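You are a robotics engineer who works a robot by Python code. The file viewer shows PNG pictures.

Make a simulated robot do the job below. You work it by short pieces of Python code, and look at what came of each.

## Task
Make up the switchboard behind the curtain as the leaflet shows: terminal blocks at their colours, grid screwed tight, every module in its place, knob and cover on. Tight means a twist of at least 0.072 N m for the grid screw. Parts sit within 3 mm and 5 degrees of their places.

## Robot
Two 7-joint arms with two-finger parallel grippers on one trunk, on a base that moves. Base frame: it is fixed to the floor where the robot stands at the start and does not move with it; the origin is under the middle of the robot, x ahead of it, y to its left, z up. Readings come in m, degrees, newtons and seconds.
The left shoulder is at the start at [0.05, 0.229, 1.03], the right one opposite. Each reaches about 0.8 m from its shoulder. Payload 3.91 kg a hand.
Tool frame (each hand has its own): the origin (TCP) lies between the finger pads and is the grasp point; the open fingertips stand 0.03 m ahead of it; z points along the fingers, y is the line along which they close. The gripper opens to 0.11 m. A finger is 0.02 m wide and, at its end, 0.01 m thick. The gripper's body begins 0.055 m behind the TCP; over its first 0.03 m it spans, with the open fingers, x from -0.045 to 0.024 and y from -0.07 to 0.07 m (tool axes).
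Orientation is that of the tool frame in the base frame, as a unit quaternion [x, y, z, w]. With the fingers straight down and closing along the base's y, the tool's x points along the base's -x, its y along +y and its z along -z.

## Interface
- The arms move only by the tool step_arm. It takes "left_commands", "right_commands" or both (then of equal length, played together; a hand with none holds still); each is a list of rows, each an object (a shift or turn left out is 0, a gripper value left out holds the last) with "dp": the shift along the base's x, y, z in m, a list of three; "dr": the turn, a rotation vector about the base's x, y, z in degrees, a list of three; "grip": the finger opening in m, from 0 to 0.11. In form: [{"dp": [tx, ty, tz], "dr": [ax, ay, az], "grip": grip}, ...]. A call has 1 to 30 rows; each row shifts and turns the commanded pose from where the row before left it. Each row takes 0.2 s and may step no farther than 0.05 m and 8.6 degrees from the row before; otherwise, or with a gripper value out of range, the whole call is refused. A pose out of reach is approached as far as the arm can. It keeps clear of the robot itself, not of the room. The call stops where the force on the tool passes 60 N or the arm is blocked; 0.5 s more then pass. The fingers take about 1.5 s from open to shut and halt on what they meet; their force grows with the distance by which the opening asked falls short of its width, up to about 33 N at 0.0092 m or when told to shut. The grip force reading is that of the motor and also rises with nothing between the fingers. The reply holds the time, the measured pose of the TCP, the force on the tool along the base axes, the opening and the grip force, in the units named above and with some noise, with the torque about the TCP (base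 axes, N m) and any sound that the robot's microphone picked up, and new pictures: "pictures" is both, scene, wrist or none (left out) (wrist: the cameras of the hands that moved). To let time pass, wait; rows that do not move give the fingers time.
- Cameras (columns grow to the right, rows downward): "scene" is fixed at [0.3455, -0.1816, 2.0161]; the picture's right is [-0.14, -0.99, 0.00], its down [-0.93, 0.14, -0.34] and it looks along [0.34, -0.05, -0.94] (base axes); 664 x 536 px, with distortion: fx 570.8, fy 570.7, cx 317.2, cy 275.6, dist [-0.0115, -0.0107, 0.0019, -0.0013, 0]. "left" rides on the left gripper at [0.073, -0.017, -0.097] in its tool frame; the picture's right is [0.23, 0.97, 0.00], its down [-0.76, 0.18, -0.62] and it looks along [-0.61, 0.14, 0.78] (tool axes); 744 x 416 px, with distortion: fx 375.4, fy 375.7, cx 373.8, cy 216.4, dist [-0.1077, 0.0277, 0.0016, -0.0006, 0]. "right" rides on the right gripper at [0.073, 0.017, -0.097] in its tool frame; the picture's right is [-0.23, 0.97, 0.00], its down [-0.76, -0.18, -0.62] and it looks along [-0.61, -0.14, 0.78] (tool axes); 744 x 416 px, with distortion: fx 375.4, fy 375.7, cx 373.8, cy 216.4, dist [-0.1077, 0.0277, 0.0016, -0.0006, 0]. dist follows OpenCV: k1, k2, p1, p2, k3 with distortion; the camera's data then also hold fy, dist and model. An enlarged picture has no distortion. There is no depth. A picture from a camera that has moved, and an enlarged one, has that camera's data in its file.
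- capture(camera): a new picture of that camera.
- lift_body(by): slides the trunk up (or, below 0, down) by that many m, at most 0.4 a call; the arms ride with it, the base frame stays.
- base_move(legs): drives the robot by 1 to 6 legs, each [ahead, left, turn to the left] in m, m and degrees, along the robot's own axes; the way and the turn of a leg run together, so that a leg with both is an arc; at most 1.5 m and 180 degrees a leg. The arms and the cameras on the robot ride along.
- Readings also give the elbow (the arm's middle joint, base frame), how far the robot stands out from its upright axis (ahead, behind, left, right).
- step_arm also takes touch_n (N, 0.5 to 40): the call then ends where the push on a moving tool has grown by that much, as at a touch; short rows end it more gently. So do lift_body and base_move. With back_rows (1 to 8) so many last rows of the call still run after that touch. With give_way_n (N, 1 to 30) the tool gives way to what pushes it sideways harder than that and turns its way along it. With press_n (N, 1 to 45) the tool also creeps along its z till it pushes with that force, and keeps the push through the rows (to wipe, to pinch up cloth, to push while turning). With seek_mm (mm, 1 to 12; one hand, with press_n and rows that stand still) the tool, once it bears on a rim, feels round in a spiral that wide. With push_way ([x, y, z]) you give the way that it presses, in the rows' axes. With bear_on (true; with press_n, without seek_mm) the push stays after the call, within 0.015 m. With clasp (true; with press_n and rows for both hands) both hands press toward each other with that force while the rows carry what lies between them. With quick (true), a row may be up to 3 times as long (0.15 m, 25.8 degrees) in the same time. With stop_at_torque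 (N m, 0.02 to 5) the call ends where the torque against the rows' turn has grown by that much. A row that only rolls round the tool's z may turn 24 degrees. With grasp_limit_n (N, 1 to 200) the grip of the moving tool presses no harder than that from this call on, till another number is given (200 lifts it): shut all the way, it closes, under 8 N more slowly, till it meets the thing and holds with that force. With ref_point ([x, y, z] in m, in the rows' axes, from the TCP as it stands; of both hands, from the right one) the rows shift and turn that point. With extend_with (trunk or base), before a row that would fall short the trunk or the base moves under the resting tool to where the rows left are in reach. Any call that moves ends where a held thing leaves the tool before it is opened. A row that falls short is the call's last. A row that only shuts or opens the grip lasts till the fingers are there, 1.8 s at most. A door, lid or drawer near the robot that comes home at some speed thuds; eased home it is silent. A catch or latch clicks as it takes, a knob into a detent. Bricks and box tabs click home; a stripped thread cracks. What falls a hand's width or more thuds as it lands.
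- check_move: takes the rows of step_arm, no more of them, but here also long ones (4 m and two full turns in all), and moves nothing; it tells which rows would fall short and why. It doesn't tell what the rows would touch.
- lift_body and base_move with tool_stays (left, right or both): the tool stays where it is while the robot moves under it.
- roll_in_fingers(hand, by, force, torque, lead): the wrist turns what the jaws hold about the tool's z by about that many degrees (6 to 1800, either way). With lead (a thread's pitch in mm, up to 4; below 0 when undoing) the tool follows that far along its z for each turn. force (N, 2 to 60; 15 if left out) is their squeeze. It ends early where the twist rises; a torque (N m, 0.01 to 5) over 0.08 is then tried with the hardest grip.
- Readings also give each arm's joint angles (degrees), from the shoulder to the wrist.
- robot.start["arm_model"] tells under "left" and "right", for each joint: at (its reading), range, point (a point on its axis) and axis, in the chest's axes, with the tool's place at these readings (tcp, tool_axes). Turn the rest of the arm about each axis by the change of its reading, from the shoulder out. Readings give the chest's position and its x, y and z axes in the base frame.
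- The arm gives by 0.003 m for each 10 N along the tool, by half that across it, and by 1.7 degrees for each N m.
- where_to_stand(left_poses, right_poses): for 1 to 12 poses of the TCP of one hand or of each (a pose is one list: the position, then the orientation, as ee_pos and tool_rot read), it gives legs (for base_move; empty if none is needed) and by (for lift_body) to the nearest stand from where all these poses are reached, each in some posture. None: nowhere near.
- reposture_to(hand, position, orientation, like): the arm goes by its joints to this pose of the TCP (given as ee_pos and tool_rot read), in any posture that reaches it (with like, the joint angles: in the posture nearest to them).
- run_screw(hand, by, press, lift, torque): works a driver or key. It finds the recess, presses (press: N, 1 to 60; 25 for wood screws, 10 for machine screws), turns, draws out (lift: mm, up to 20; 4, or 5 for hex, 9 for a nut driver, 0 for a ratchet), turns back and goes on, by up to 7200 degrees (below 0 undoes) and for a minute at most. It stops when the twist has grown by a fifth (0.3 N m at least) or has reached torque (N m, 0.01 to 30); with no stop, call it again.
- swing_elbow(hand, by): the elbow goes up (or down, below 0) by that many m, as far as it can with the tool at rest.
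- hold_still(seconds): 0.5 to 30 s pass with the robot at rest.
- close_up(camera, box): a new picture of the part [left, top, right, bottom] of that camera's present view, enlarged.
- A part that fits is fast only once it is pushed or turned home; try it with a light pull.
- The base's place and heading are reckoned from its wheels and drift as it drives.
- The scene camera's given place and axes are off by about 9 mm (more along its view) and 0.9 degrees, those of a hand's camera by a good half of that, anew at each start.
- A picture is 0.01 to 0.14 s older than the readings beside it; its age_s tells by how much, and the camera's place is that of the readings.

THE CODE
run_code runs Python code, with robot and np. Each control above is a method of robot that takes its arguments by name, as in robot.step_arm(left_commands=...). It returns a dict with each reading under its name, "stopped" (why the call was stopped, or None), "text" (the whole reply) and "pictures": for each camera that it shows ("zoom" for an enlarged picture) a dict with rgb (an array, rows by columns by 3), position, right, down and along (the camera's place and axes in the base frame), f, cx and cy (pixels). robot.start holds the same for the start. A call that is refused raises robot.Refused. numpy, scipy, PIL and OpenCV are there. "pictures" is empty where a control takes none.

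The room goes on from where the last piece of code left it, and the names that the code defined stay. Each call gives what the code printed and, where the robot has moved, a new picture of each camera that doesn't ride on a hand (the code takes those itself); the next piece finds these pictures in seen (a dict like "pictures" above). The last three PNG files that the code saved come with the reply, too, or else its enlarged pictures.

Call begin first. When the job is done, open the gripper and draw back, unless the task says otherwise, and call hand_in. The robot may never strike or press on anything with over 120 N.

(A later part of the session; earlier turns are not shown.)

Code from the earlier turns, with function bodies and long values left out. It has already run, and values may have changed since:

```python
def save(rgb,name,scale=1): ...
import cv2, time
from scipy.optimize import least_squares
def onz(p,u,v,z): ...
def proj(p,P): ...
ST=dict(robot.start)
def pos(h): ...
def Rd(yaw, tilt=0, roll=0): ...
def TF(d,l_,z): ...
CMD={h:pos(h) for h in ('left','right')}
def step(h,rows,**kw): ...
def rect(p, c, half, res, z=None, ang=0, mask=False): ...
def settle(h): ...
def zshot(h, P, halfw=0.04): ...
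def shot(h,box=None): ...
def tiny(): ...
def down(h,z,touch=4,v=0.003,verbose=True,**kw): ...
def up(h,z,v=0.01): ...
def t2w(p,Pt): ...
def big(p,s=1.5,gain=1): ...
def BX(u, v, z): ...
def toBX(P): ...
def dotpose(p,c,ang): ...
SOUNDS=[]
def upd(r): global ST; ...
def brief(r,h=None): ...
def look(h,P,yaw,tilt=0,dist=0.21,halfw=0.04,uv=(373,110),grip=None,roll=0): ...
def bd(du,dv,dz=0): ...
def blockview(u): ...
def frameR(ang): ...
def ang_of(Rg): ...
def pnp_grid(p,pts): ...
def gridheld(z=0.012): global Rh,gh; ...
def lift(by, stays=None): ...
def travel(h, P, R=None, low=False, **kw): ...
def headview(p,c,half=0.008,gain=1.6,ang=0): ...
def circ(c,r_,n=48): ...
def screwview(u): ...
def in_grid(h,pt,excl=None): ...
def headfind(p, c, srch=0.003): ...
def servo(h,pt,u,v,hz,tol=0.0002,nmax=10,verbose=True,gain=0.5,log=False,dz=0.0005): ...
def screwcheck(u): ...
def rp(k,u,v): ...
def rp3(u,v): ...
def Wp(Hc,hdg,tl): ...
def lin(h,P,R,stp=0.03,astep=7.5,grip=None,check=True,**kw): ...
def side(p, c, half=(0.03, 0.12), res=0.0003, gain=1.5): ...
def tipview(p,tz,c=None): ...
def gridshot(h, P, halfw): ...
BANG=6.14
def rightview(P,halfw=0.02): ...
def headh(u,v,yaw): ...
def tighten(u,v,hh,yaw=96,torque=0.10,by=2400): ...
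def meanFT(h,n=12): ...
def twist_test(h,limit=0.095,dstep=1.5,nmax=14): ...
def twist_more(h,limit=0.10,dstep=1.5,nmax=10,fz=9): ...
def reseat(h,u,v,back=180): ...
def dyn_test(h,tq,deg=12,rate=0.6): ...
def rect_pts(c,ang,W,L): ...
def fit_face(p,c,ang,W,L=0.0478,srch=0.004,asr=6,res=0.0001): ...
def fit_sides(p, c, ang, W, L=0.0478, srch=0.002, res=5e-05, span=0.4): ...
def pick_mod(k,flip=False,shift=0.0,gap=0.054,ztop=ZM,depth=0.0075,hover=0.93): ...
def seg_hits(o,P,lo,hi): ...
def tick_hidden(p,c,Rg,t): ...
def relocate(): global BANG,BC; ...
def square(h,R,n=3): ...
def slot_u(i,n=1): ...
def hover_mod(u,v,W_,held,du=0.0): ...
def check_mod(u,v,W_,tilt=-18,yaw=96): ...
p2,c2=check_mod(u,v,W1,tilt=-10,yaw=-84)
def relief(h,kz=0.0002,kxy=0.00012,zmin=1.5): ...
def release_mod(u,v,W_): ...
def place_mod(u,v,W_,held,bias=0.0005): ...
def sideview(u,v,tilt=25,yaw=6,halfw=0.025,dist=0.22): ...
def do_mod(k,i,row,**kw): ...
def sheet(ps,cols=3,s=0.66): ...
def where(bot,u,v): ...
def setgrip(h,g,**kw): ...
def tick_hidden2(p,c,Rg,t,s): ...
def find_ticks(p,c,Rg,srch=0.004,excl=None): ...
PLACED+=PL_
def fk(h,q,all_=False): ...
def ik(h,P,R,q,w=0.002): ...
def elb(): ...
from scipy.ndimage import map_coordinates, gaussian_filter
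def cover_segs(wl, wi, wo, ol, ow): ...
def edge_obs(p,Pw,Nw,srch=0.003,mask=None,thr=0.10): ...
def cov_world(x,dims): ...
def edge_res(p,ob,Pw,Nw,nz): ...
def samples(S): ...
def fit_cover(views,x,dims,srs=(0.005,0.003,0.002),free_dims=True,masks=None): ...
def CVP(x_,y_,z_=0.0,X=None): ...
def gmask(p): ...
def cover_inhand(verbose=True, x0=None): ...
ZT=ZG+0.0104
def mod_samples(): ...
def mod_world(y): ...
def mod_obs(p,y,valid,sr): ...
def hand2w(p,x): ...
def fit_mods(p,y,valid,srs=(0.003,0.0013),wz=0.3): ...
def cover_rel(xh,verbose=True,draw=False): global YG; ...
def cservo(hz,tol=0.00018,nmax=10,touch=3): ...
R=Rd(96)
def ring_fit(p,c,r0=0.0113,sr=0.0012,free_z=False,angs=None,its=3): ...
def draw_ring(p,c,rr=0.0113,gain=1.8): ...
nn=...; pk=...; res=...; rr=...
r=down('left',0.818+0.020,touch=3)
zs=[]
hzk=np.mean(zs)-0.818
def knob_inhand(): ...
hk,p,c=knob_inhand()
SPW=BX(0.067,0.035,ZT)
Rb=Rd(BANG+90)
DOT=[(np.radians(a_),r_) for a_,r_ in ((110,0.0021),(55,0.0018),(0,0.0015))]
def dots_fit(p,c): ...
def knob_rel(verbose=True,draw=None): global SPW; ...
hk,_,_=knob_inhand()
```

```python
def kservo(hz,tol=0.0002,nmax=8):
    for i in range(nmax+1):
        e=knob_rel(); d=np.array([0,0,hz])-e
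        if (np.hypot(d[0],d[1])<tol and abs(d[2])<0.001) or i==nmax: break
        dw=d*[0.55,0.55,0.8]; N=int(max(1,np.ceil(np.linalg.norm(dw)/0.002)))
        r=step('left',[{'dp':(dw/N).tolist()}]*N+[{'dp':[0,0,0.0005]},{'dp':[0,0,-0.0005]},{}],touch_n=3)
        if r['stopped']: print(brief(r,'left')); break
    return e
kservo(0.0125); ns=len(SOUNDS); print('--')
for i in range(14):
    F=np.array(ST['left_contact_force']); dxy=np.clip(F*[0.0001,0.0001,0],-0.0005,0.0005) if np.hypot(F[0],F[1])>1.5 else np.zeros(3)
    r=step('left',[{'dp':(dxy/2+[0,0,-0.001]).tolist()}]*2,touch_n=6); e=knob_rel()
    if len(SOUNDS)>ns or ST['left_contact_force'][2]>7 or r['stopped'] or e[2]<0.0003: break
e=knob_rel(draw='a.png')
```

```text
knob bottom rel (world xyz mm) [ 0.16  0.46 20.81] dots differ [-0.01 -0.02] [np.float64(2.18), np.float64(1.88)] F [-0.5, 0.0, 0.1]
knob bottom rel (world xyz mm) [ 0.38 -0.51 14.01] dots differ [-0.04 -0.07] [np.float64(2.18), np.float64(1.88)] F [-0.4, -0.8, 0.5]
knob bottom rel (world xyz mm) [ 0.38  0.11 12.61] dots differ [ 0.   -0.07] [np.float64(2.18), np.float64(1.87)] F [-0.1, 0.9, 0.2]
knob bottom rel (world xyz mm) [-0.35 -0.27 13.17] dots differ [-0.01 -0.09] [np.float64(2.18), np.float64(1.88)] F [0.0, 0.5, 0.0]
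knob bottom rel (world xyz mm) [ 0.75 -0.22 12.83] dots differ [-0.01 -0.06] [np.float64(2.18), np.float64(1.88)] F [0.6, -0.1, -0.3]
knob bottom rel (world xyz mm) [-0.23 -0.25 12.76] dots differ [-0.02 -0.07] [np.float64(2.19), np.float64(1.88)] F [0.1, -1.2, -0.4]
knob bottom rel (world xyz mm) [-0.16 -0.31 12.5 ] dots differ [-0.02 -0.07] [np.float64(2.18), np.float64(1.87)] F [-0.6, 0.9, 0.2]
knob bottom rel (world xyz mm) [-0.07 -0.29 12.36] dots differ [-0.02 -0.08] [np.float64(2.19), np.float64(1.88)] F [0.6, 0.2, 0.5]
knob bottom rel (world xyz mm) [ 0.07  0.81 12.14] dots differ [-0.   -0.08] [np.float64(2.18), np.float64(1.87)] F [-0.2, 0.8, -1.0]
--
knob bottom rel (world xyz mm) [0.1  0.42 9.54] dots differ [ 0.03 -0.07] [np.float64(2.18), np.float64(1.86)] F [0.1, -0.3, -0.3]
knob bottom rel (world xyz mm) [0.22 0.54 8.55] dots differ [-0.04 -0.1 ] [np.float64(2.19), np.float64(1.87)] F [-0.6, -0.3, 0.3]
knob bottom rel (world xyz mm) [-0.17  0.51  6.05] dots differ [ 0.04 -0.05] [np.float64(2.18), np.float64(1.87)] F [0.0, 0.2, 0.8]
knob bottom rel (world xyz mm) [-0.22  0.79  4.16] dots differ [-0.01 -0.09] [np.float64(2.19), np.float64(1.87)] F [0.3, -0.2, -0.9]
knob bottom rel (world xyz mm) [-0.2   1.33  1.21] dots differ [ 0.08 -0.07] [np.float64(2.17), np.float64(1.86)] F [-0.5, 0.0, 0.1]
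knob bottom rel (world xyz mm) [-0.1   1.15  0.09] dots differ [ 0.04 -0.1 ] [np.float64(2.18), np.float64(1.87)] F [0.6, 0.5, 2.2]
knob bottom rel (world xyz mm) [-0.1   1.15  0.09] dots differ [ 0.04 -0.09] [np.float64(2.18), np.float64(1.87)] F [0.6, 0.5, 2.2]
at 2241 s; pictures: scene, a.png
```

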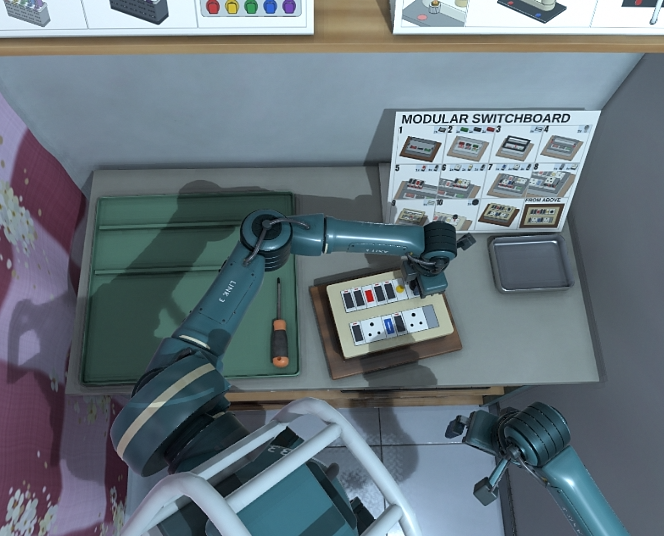

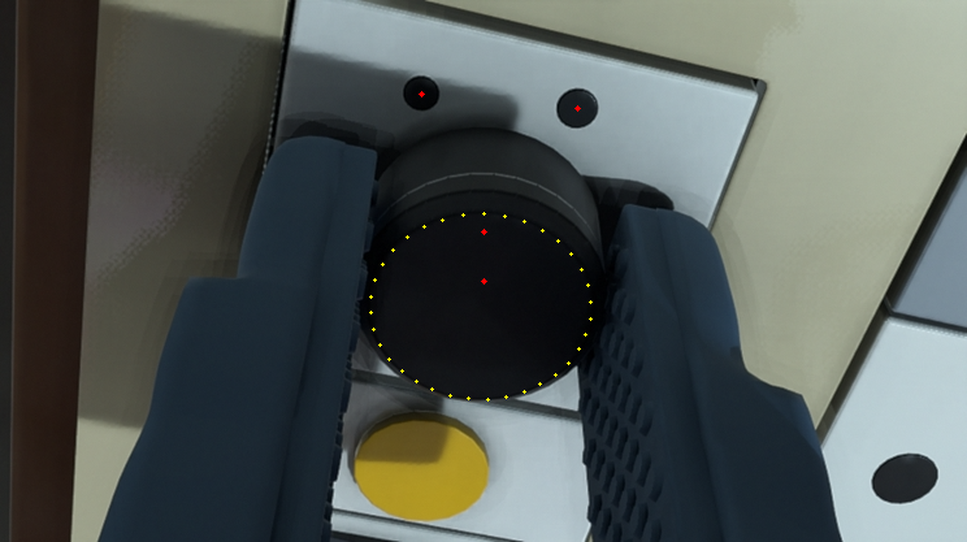

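```python
step('left',[{'dp':[0,0,0.001]},{'dp':[0,-0.0004,0.001]},{}])
for i in range(8):
    e=knob_rel()
    if np.hypot(e[0],e[1])<0.0004 or len(SOUNDS)>ns: break
    dw=-e*[0.4,0.4,0]
    r=step('left',[{'dp':dw.tolist()},{'dp':[0,0,0.0005]},{'dp':[0,0,-0.0005]},{}],touch_n=4)
print('--')
for i in range(12):
    if len(SOUNDS)>ns or ST['left_contact_force'][2]>14: break
    r=step('left',[{'dp':[0,0,-0.0005]}]*2+[{}]); e=knob_rel()
print(SOUNDS[ns:]); e=knob_rel(draw='a.png')
```

```text
HEARD snap t 2242.1
knob bottom rel (world xyz mm) [-0.24  0.6   0.61] dots differ [ 0.04 -0.07] [np.float64(2.18), np.float64(1.88)] F [-0.1, -0.7, 0.8]
--
[(2242.1, 'snap')]
knob bottom rel (world xyz mm) [-0.23  0.59  0.61] dots differ [ 0.03 -0.07] [np.float64(2.18), np.float64(1.88)] F [-0.1, -0.7, 0.8]
at 2242 s; pictures: scene, a.png
```

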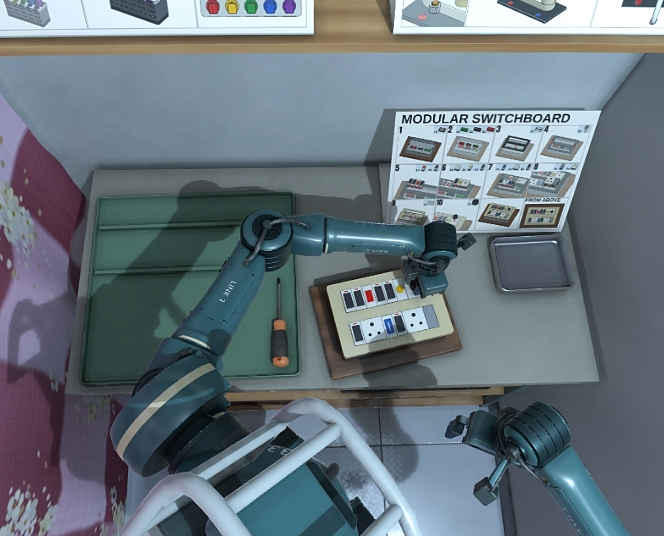

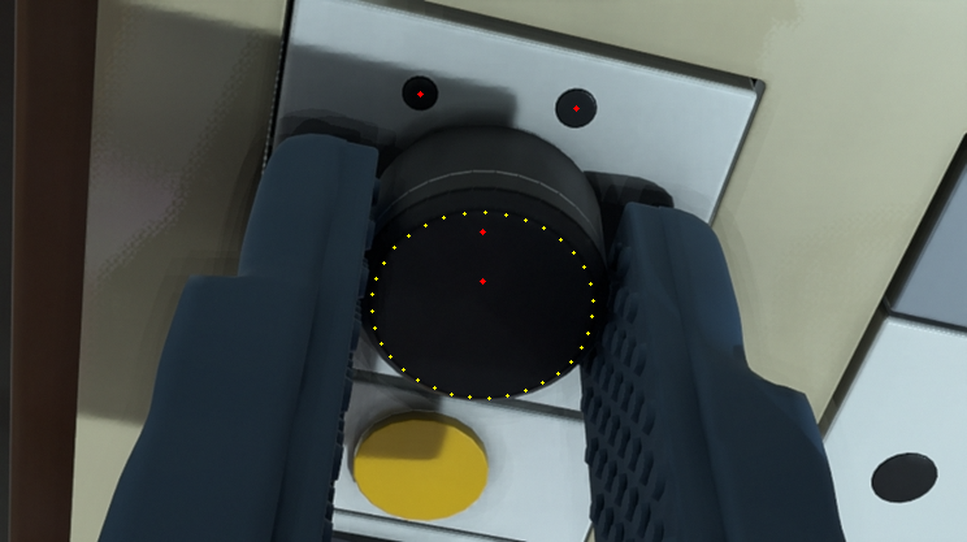

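```python
ns=len(SOUNDS)
def kshort():
    e=knob_rel(verbose=False); print((e*1000).round(2),ST['left_contact_force'],round((CMD['left'][2]-0.0341-ZT)*1000,1)); return e
for i in range(8):
    if ST['left_contact_force'][2]>7.5: break
    r=step('left',[{'dp':[0,0,-0.0005]}]*2+[{},{}]); kshort()
print('pull')
for i in range(16):
    r=step('left',[{'dp':[0,0,0.0005]},{},{},{}]); e=kshort()
    if ST['left_contact_force'][2]<-1.4 or e[2]>0.0016: break
print(SOUNDS[ns:]); tiny()
```

```text
[-0.21  0.52  0.73] [-0.4, -0.7, -0.5] 2.2
[-0.21  0.54  0.71] [0.3, -0.3, 2.2] 1.2
[-0.21  0.53  0.73] [0.7, 3.6, 5.0] 0.2
[-0.2   0.54  0.72] [-0.3, 3.5, 6.3] -0.8
[-0.21  0.54  0.72] [0.1, 3.0, 6.4] -1.8
[-0.2   0.51  0.71] [0.6, 1.5, 9.2] -2.8
pull
[-0.21  0.51  0.71] [0.8, 1.7, 7.3] -2.3
[-0.2   0.49  0.75] [0.6, 1.7, 6.9] -1.8
[-0.2   0.49  0.75] [0.6, 0.7, 7.2] -1.3
[-0.2   0.51  0.7 ] [0.1, 0.6, 7.2] -0.8
[-0.2   0.51  0.7 ] [0.5, 1.3, 6.3] -0.3
[-0.2   0.5   0.71] [0.1, 0.3, 3.5] 0.2
[-0.2   0.5   0.71] [0.4, -0.6, 5.1] 0.7
[-0.2   0.5   0.72] [0.3, 0.0, 2.1] 1.2
[-0.2   0.5   0.74] [0.1, 1.5, 2.7] 1.7
[-0.2   0.52  0.71] [0.6, 3.0, 0.3] 2.2
[-0.19  0.51  0.73] [-0.6, 2.5, -1.9] 2.7
[]
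at 2257 s; pictures: scene, a.png
```

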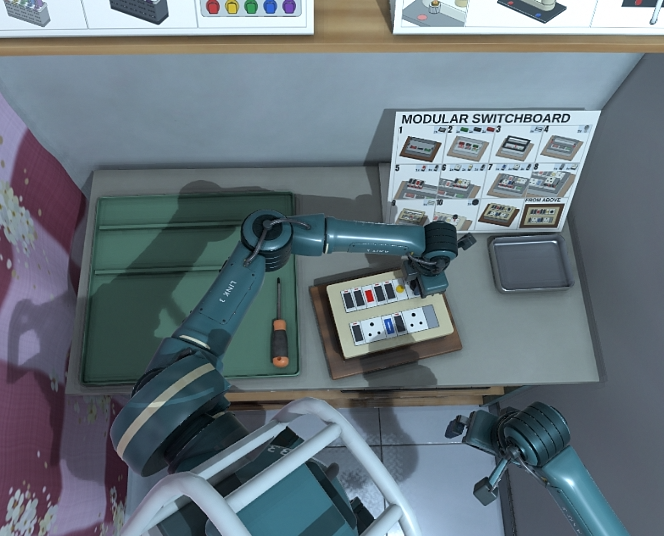

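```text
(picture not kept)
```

```python
step('left',[{'dp':[0,0.0002,-0.0008]},{},{}]); print(ST['left_contact_force'])
setgrip('left',0.045); print(ST['left_finger_gap'],ST['left_contact_force'])
up('left',0.93,v=0.005); up('left',0.97)
p=look('left',SPW+[0,0,0.007],96,tilt=-18,dist=0.20,halfw=0.028,uv=(373,95),grip=0.11)
o=dots_fit(p,SPW); S_=np.mean([x[0] for x in o],axis=0); c,rr,nn,res=ring_fit(p,S_+[0,0,0.0147],its=4); print('knob centre off the spindle mm',((c-S_)*1000).round(2),rr,nn)
A_=draw_ring(p,c,gain=1.0)
p2=look('left',SPW+[0,0,0.007],96,tilt=25,dist=0.20,halfw=0.028,uv=(373,110),grip=0.11)
save(sheet([A_,big(p2,1.0)],2,1.0),'a.png'); print(SOUNDS[-3:])
```

```text
[-0.3, 0.2, -0.1]
0.0447 [0.1, -0.4, 0.3]
knob centre off the spindle mm [-0.11  0.01 14.7 ] 11.478391816727552 72
Traceback (most recent call last):
  File "code183", line 7, in <module>
    p2=look('left',SPW+[0,0,0.007],96,tilt=25,dist=0.20,halfw=0.028,uv=(373,110),grip=0.11)
  File "code42", line 4, in look
    R=Rd(yaw,tilt,roll); travel(h,viewpose(h,P,dist,R,uv=uv),R,yaw=yaw,grip=grip); settle(h); return zshot(h,P,halfw)
                         ~~~~~~^^^^^^^^^^^^^^^^^^^^^^^^^^^^^^^^^^^^^^^^^^^^^^^^^^
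  File "code69", line 15, in travel
    return _travel(h,P,R,**kw)
  File "code19", line 53, in travel
    if not ok: raise Stop('unreachable: '+t)
               ^^^^^^^^^^^^^^^^^^^^^^^^^^^^^
Stop: unreachable: left hand would fall short: row 6 (row 6: the arm is stretched; short by 0.008 m and 4.0 degrees; no clear posture reaches the last pose from here; it does with the base 0.1 m ahead and 0.0 to the left; it does with the tool turned by [-19.0, -21.0, -9.0] degrees about the base axes; with extend_with the robot looks for a place from which the rows are in reach)
at 2263 s; pictures: scene, 3556_zoom.png
```

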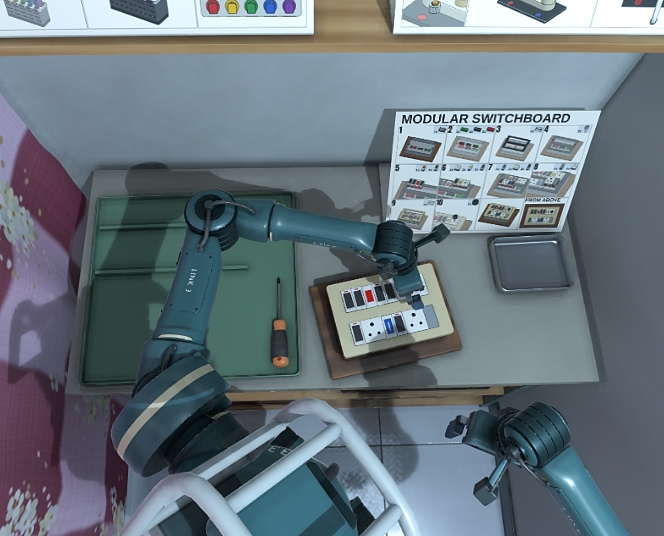

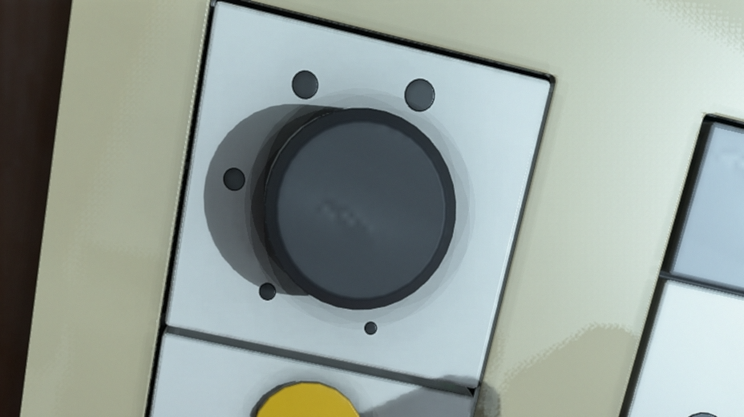

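```python
up('left',1.0)
p3=look('left',SPW+[0,0,0.007],6,tilt=20,dist=0.23,halfw=0.035,uv=(373,110),grip=0.11)
travel('left',BX(0,-0.02,1.02),Rd(60),yaw=60,stp=0.03)
travel('left',TF(0.76,-0.03,1.02),Rd(100),yaw=100,stp=0.03); print(ST['left_joint angles'],elb())
s0=robot.start['pictures']['scene']['rgb']; s1=robot.capture(camera='scene')['pictures']['scene']['rgb']
z3=robot.close_up(camera='scene',box=[310,255,470,385])['pictures']['zoom']['rgb']
save(sheet([s0,s1],2,1.0),'a.png'); save(z3,'b.png',1.3); save(big(p3,1.0),'c.png')
```

```text
[85.4, 90.0, -80.6, 128.6, -87.0, 93.3, 11.5] [0.712 0.265 1.187]
at 2273 s; pictures: scene, a.png, b.png, c.png
```

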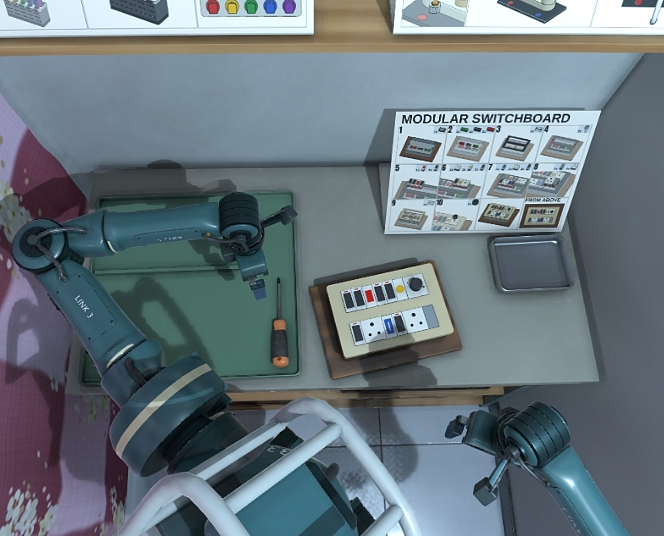

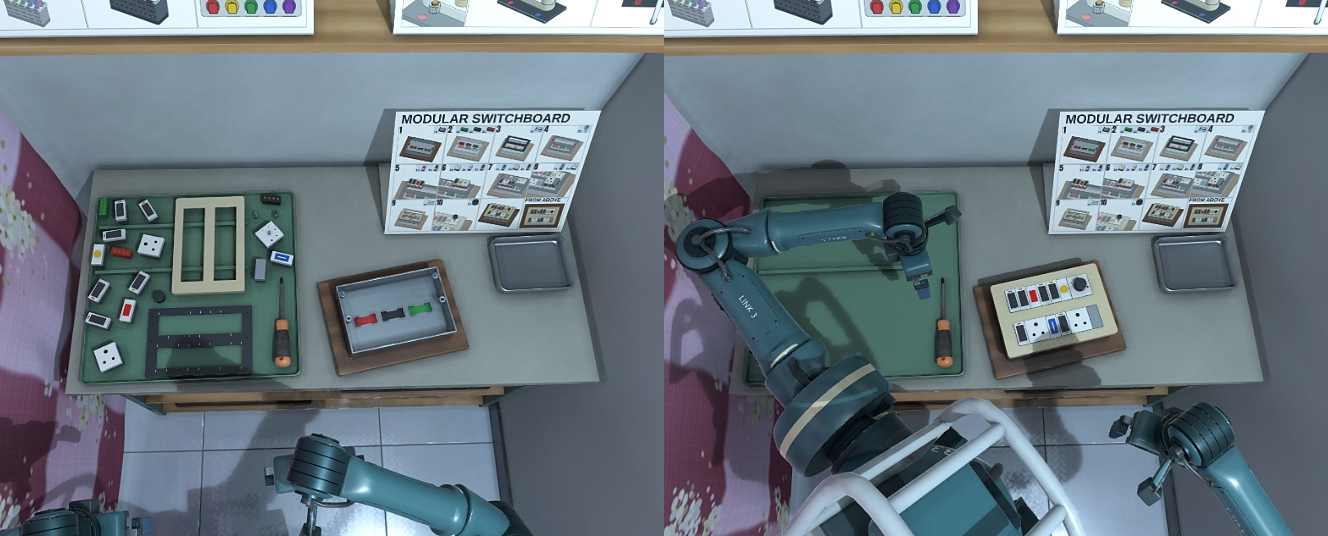

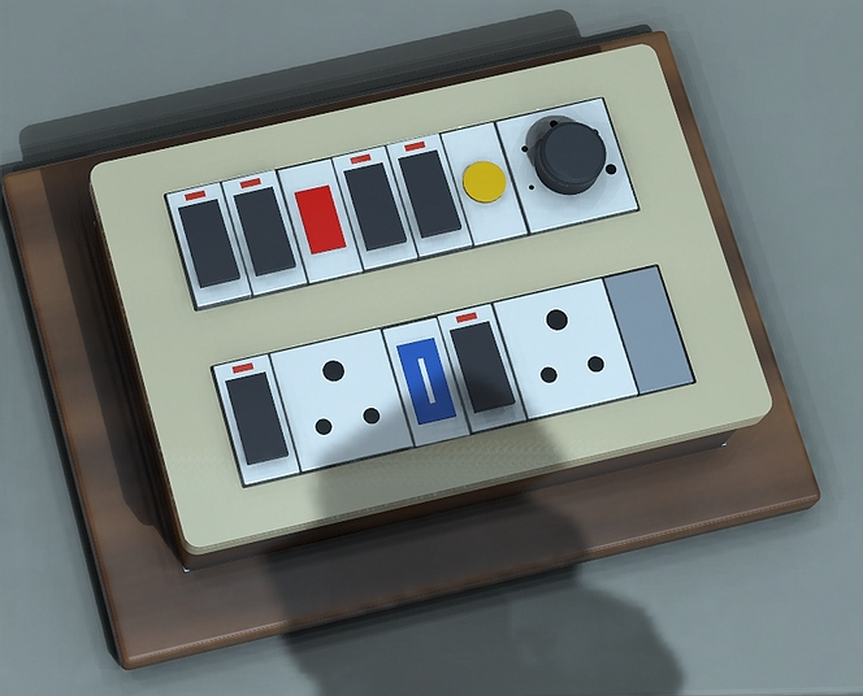

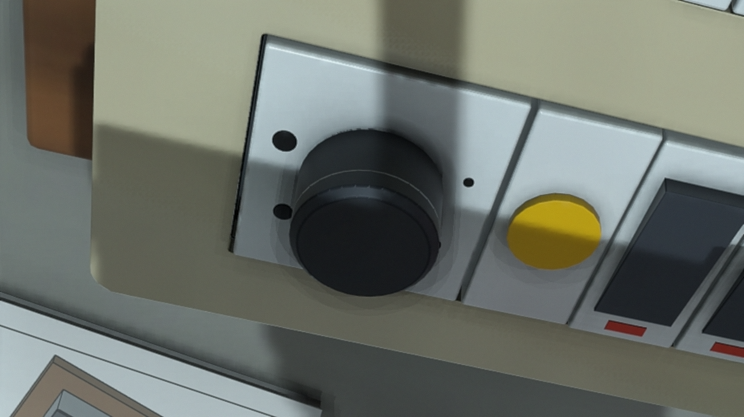

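```python
up('left',1.05); ns=len(SOUNDS)
r=upd(robot.hold_still(seconds=3))
for h in ('left','right'): print(h,pos(h),toBX(pos(h)),ST[h+'_finger_gap'],ST[h+'_contact_force'])
print(SOUNDS[ns:]); print([s for s in SOUNDS if s[1]!='snap'], sum(s[1]=='snap' for s in SOUNDS))
z3=robot.close_up(camera='scene',box=[300,185,590,395])['pictures']['zoom']['rgb']; save(z3,'a.png',1.4)
```

```text
left [ 0.7509 -0.1239  1.0472] [-0.2599  0.1085  1.0472] 0.1096 [0.7, -0.2, -0.3]
right [ 0.3683 -0.4699  1.0985] [ 0.0428 -0.3091  1.0985] 0.11 [-0.1, 0.4, -0.7]
[]
[] 18
at 2278 s; pictures: scene, a.png
```

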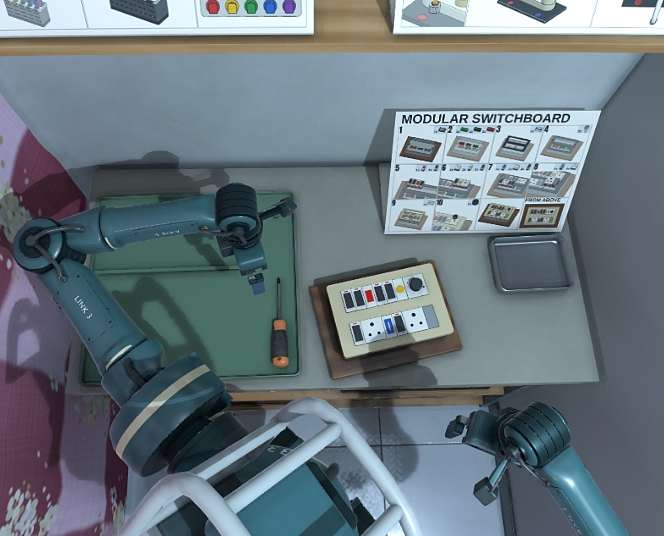

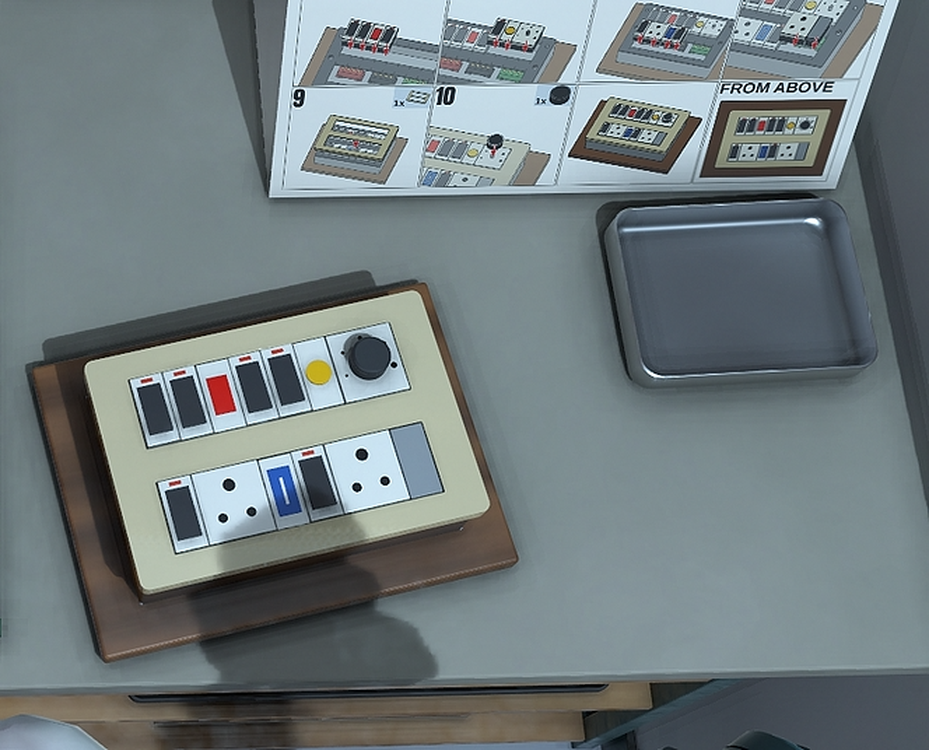

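```python
print(SOUNDS); print(len(PLACED),[(round(u,4),v) for u,v,w in PLACED]); tiny()
```

```text
[(315.1, 'snap'), (356.0, 'snap'), (424.3, 'snap'), (1454.1, 'snap'), (1511.5, 'snap'), (1571.4, 'snap'), (1621.2, 'snap'), (1672.4, 'snap'), (1724.3, 'snap'), (1769.0, 'snap'), (1825.6, 'snap'), (1871.4, 'snap'), (1919.1, 'snap'), (1985.3, 'snap'), (2047.7, 'snap'), (2091.9, 'snap'), (2168.2, 'snap'), (2242.1, 'snap')]
13 [(-0.0788, 0.036), (-0.0562, 0.036), (-0.0338, 0.036), (-0.0112, 0.036), (0.0112, 0.036), (0.0338, 0.036), (0.0675, 0.036), (-0.0788, -0.036), (-0.045, -0.036), (-0.0112, -0.036), (0.0112, -0.036), (0.045, -0.036), (0.0787, -0.036)]
at 2278 s; pictures: a.png
```

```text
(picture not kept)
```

```python
import linecache,re
src={int(k[4:]):''.join(v[2]) for k,v in linecache.cache.items() if re.fullmatch(r'code\d+',k) and len(v)>2}
f_=[k for k in sorted(src) if 'SOUNDS=' in src[k].replace(' ','')]; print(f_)
k0=f_[0]
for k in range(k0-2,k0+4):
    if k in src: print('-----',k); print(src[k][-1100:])
tiny()
```

```text
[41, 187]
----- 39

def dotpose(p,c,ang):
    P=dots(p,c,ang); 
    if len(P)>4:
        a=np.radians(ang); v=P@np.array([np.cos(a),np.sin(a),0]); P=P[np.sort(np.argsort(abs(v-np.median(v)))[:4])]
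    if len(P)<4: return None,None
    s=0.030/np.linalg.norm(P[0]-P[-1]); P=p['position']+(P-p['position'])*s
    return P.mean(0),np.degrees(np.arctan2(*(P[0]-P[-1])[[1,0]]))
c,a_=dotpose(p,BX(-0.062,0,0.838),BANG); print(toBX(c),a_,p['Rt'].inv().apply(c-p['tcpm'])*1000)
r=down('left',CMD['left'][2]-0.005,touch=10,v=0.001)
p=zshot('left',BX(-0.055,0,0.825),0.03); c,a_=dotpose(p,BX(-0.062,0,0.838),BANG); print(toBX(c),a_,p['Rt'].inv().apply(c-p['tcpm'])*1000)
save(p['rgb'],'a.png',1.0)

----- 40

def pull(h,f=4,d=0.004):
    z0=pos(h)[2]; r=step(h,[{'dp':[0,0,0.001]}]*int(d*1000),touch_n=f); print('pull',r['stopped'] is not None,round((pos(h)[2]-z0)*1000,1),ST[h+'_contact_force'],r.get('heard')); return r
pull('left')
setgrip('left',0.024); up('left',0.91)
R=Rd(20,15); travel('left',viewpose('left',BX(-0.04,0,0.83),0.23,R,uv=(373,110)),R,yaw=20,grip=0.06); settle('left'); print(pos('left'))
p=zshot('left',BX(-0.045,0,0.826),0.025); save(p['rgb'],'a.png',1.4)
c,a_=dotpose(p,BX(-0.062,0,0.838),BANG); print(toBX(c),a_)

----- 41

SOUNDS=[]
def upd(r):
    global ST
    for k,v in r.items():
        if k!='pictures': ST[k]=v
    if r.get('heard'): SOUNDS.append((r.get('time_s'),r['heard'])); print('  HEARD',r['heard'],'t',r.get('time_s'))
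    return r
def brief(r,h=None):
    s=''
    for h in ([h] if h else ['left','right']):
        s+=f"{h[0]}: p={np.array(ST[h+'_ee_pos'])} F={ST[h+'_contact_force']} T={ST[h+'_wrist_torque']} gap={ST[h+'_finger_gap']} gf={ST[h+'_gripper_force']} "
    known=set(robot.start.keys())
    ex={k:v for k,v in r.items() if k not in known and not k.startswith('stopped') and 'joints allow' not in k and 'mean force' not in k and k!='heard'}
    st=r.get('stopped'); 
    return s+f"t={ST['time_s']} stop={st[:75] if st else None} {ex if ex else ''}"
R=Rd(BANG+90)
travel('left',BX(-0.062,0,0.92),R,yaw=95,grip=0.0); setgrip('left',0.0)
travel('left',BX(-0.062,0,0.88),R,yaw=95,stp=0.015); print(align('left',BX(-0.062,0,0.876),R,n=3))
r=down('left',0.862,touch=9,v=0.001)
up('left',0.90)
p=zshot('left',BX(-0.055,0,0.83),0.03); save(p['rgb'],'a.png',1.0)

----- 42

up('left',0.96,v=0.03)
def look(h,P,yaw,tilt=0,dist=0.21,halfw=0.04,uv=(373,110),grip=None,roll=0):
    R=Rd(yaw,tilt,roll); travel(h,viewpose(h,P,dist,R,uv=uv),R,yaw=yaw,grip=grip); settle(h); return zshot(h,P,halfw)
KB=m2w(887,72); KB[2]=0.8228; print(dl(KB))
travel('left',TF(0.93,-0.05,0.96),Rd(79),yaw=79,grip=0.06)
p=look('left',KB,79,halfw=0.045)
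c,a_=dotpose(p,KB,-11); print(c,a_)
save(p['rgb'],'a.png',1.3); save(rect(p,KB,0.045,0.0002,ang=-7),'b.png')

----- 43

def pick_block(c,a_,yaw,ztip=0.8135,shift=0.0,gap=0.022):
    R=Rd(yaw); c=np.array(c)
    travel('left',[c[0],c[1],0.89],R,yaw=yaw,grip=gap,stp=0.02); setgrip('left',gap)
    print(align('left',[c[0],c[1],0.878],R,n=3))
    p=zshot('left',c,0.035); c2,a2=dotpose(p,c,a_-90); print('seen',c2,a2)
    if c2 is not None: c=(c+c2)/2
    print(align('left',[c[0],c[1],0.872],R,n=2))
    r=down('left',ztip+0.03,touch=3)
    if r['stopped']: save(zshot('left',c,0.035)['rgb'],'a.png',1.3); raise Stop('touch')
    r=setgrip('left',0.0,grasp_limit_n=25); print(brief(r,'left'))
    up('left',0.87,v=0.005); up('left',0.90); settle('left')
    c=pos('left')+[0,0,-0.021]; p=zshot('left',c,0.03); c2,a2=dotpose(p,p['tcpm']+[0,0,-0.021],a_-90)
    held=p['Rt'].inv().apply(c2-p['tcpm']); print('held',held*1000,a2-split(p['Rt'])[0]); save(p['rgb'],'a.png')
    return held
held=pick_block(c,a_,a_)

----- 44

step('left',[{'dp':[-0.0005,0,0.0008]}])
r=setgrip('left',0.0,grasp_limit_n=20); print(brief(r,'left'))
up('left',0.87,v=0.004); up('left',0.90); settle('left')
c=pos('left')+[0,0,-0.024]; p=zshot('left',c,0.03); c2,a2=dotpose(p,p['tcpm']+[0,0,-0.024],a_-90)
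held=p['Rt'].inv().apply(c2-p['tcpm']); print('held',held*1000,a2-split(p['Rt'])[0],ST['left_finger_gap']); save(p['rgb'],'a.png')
at 2278 s; pictures: a.png
```

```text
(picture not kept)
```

Request:
hand_in()

```text
Handed in.
```

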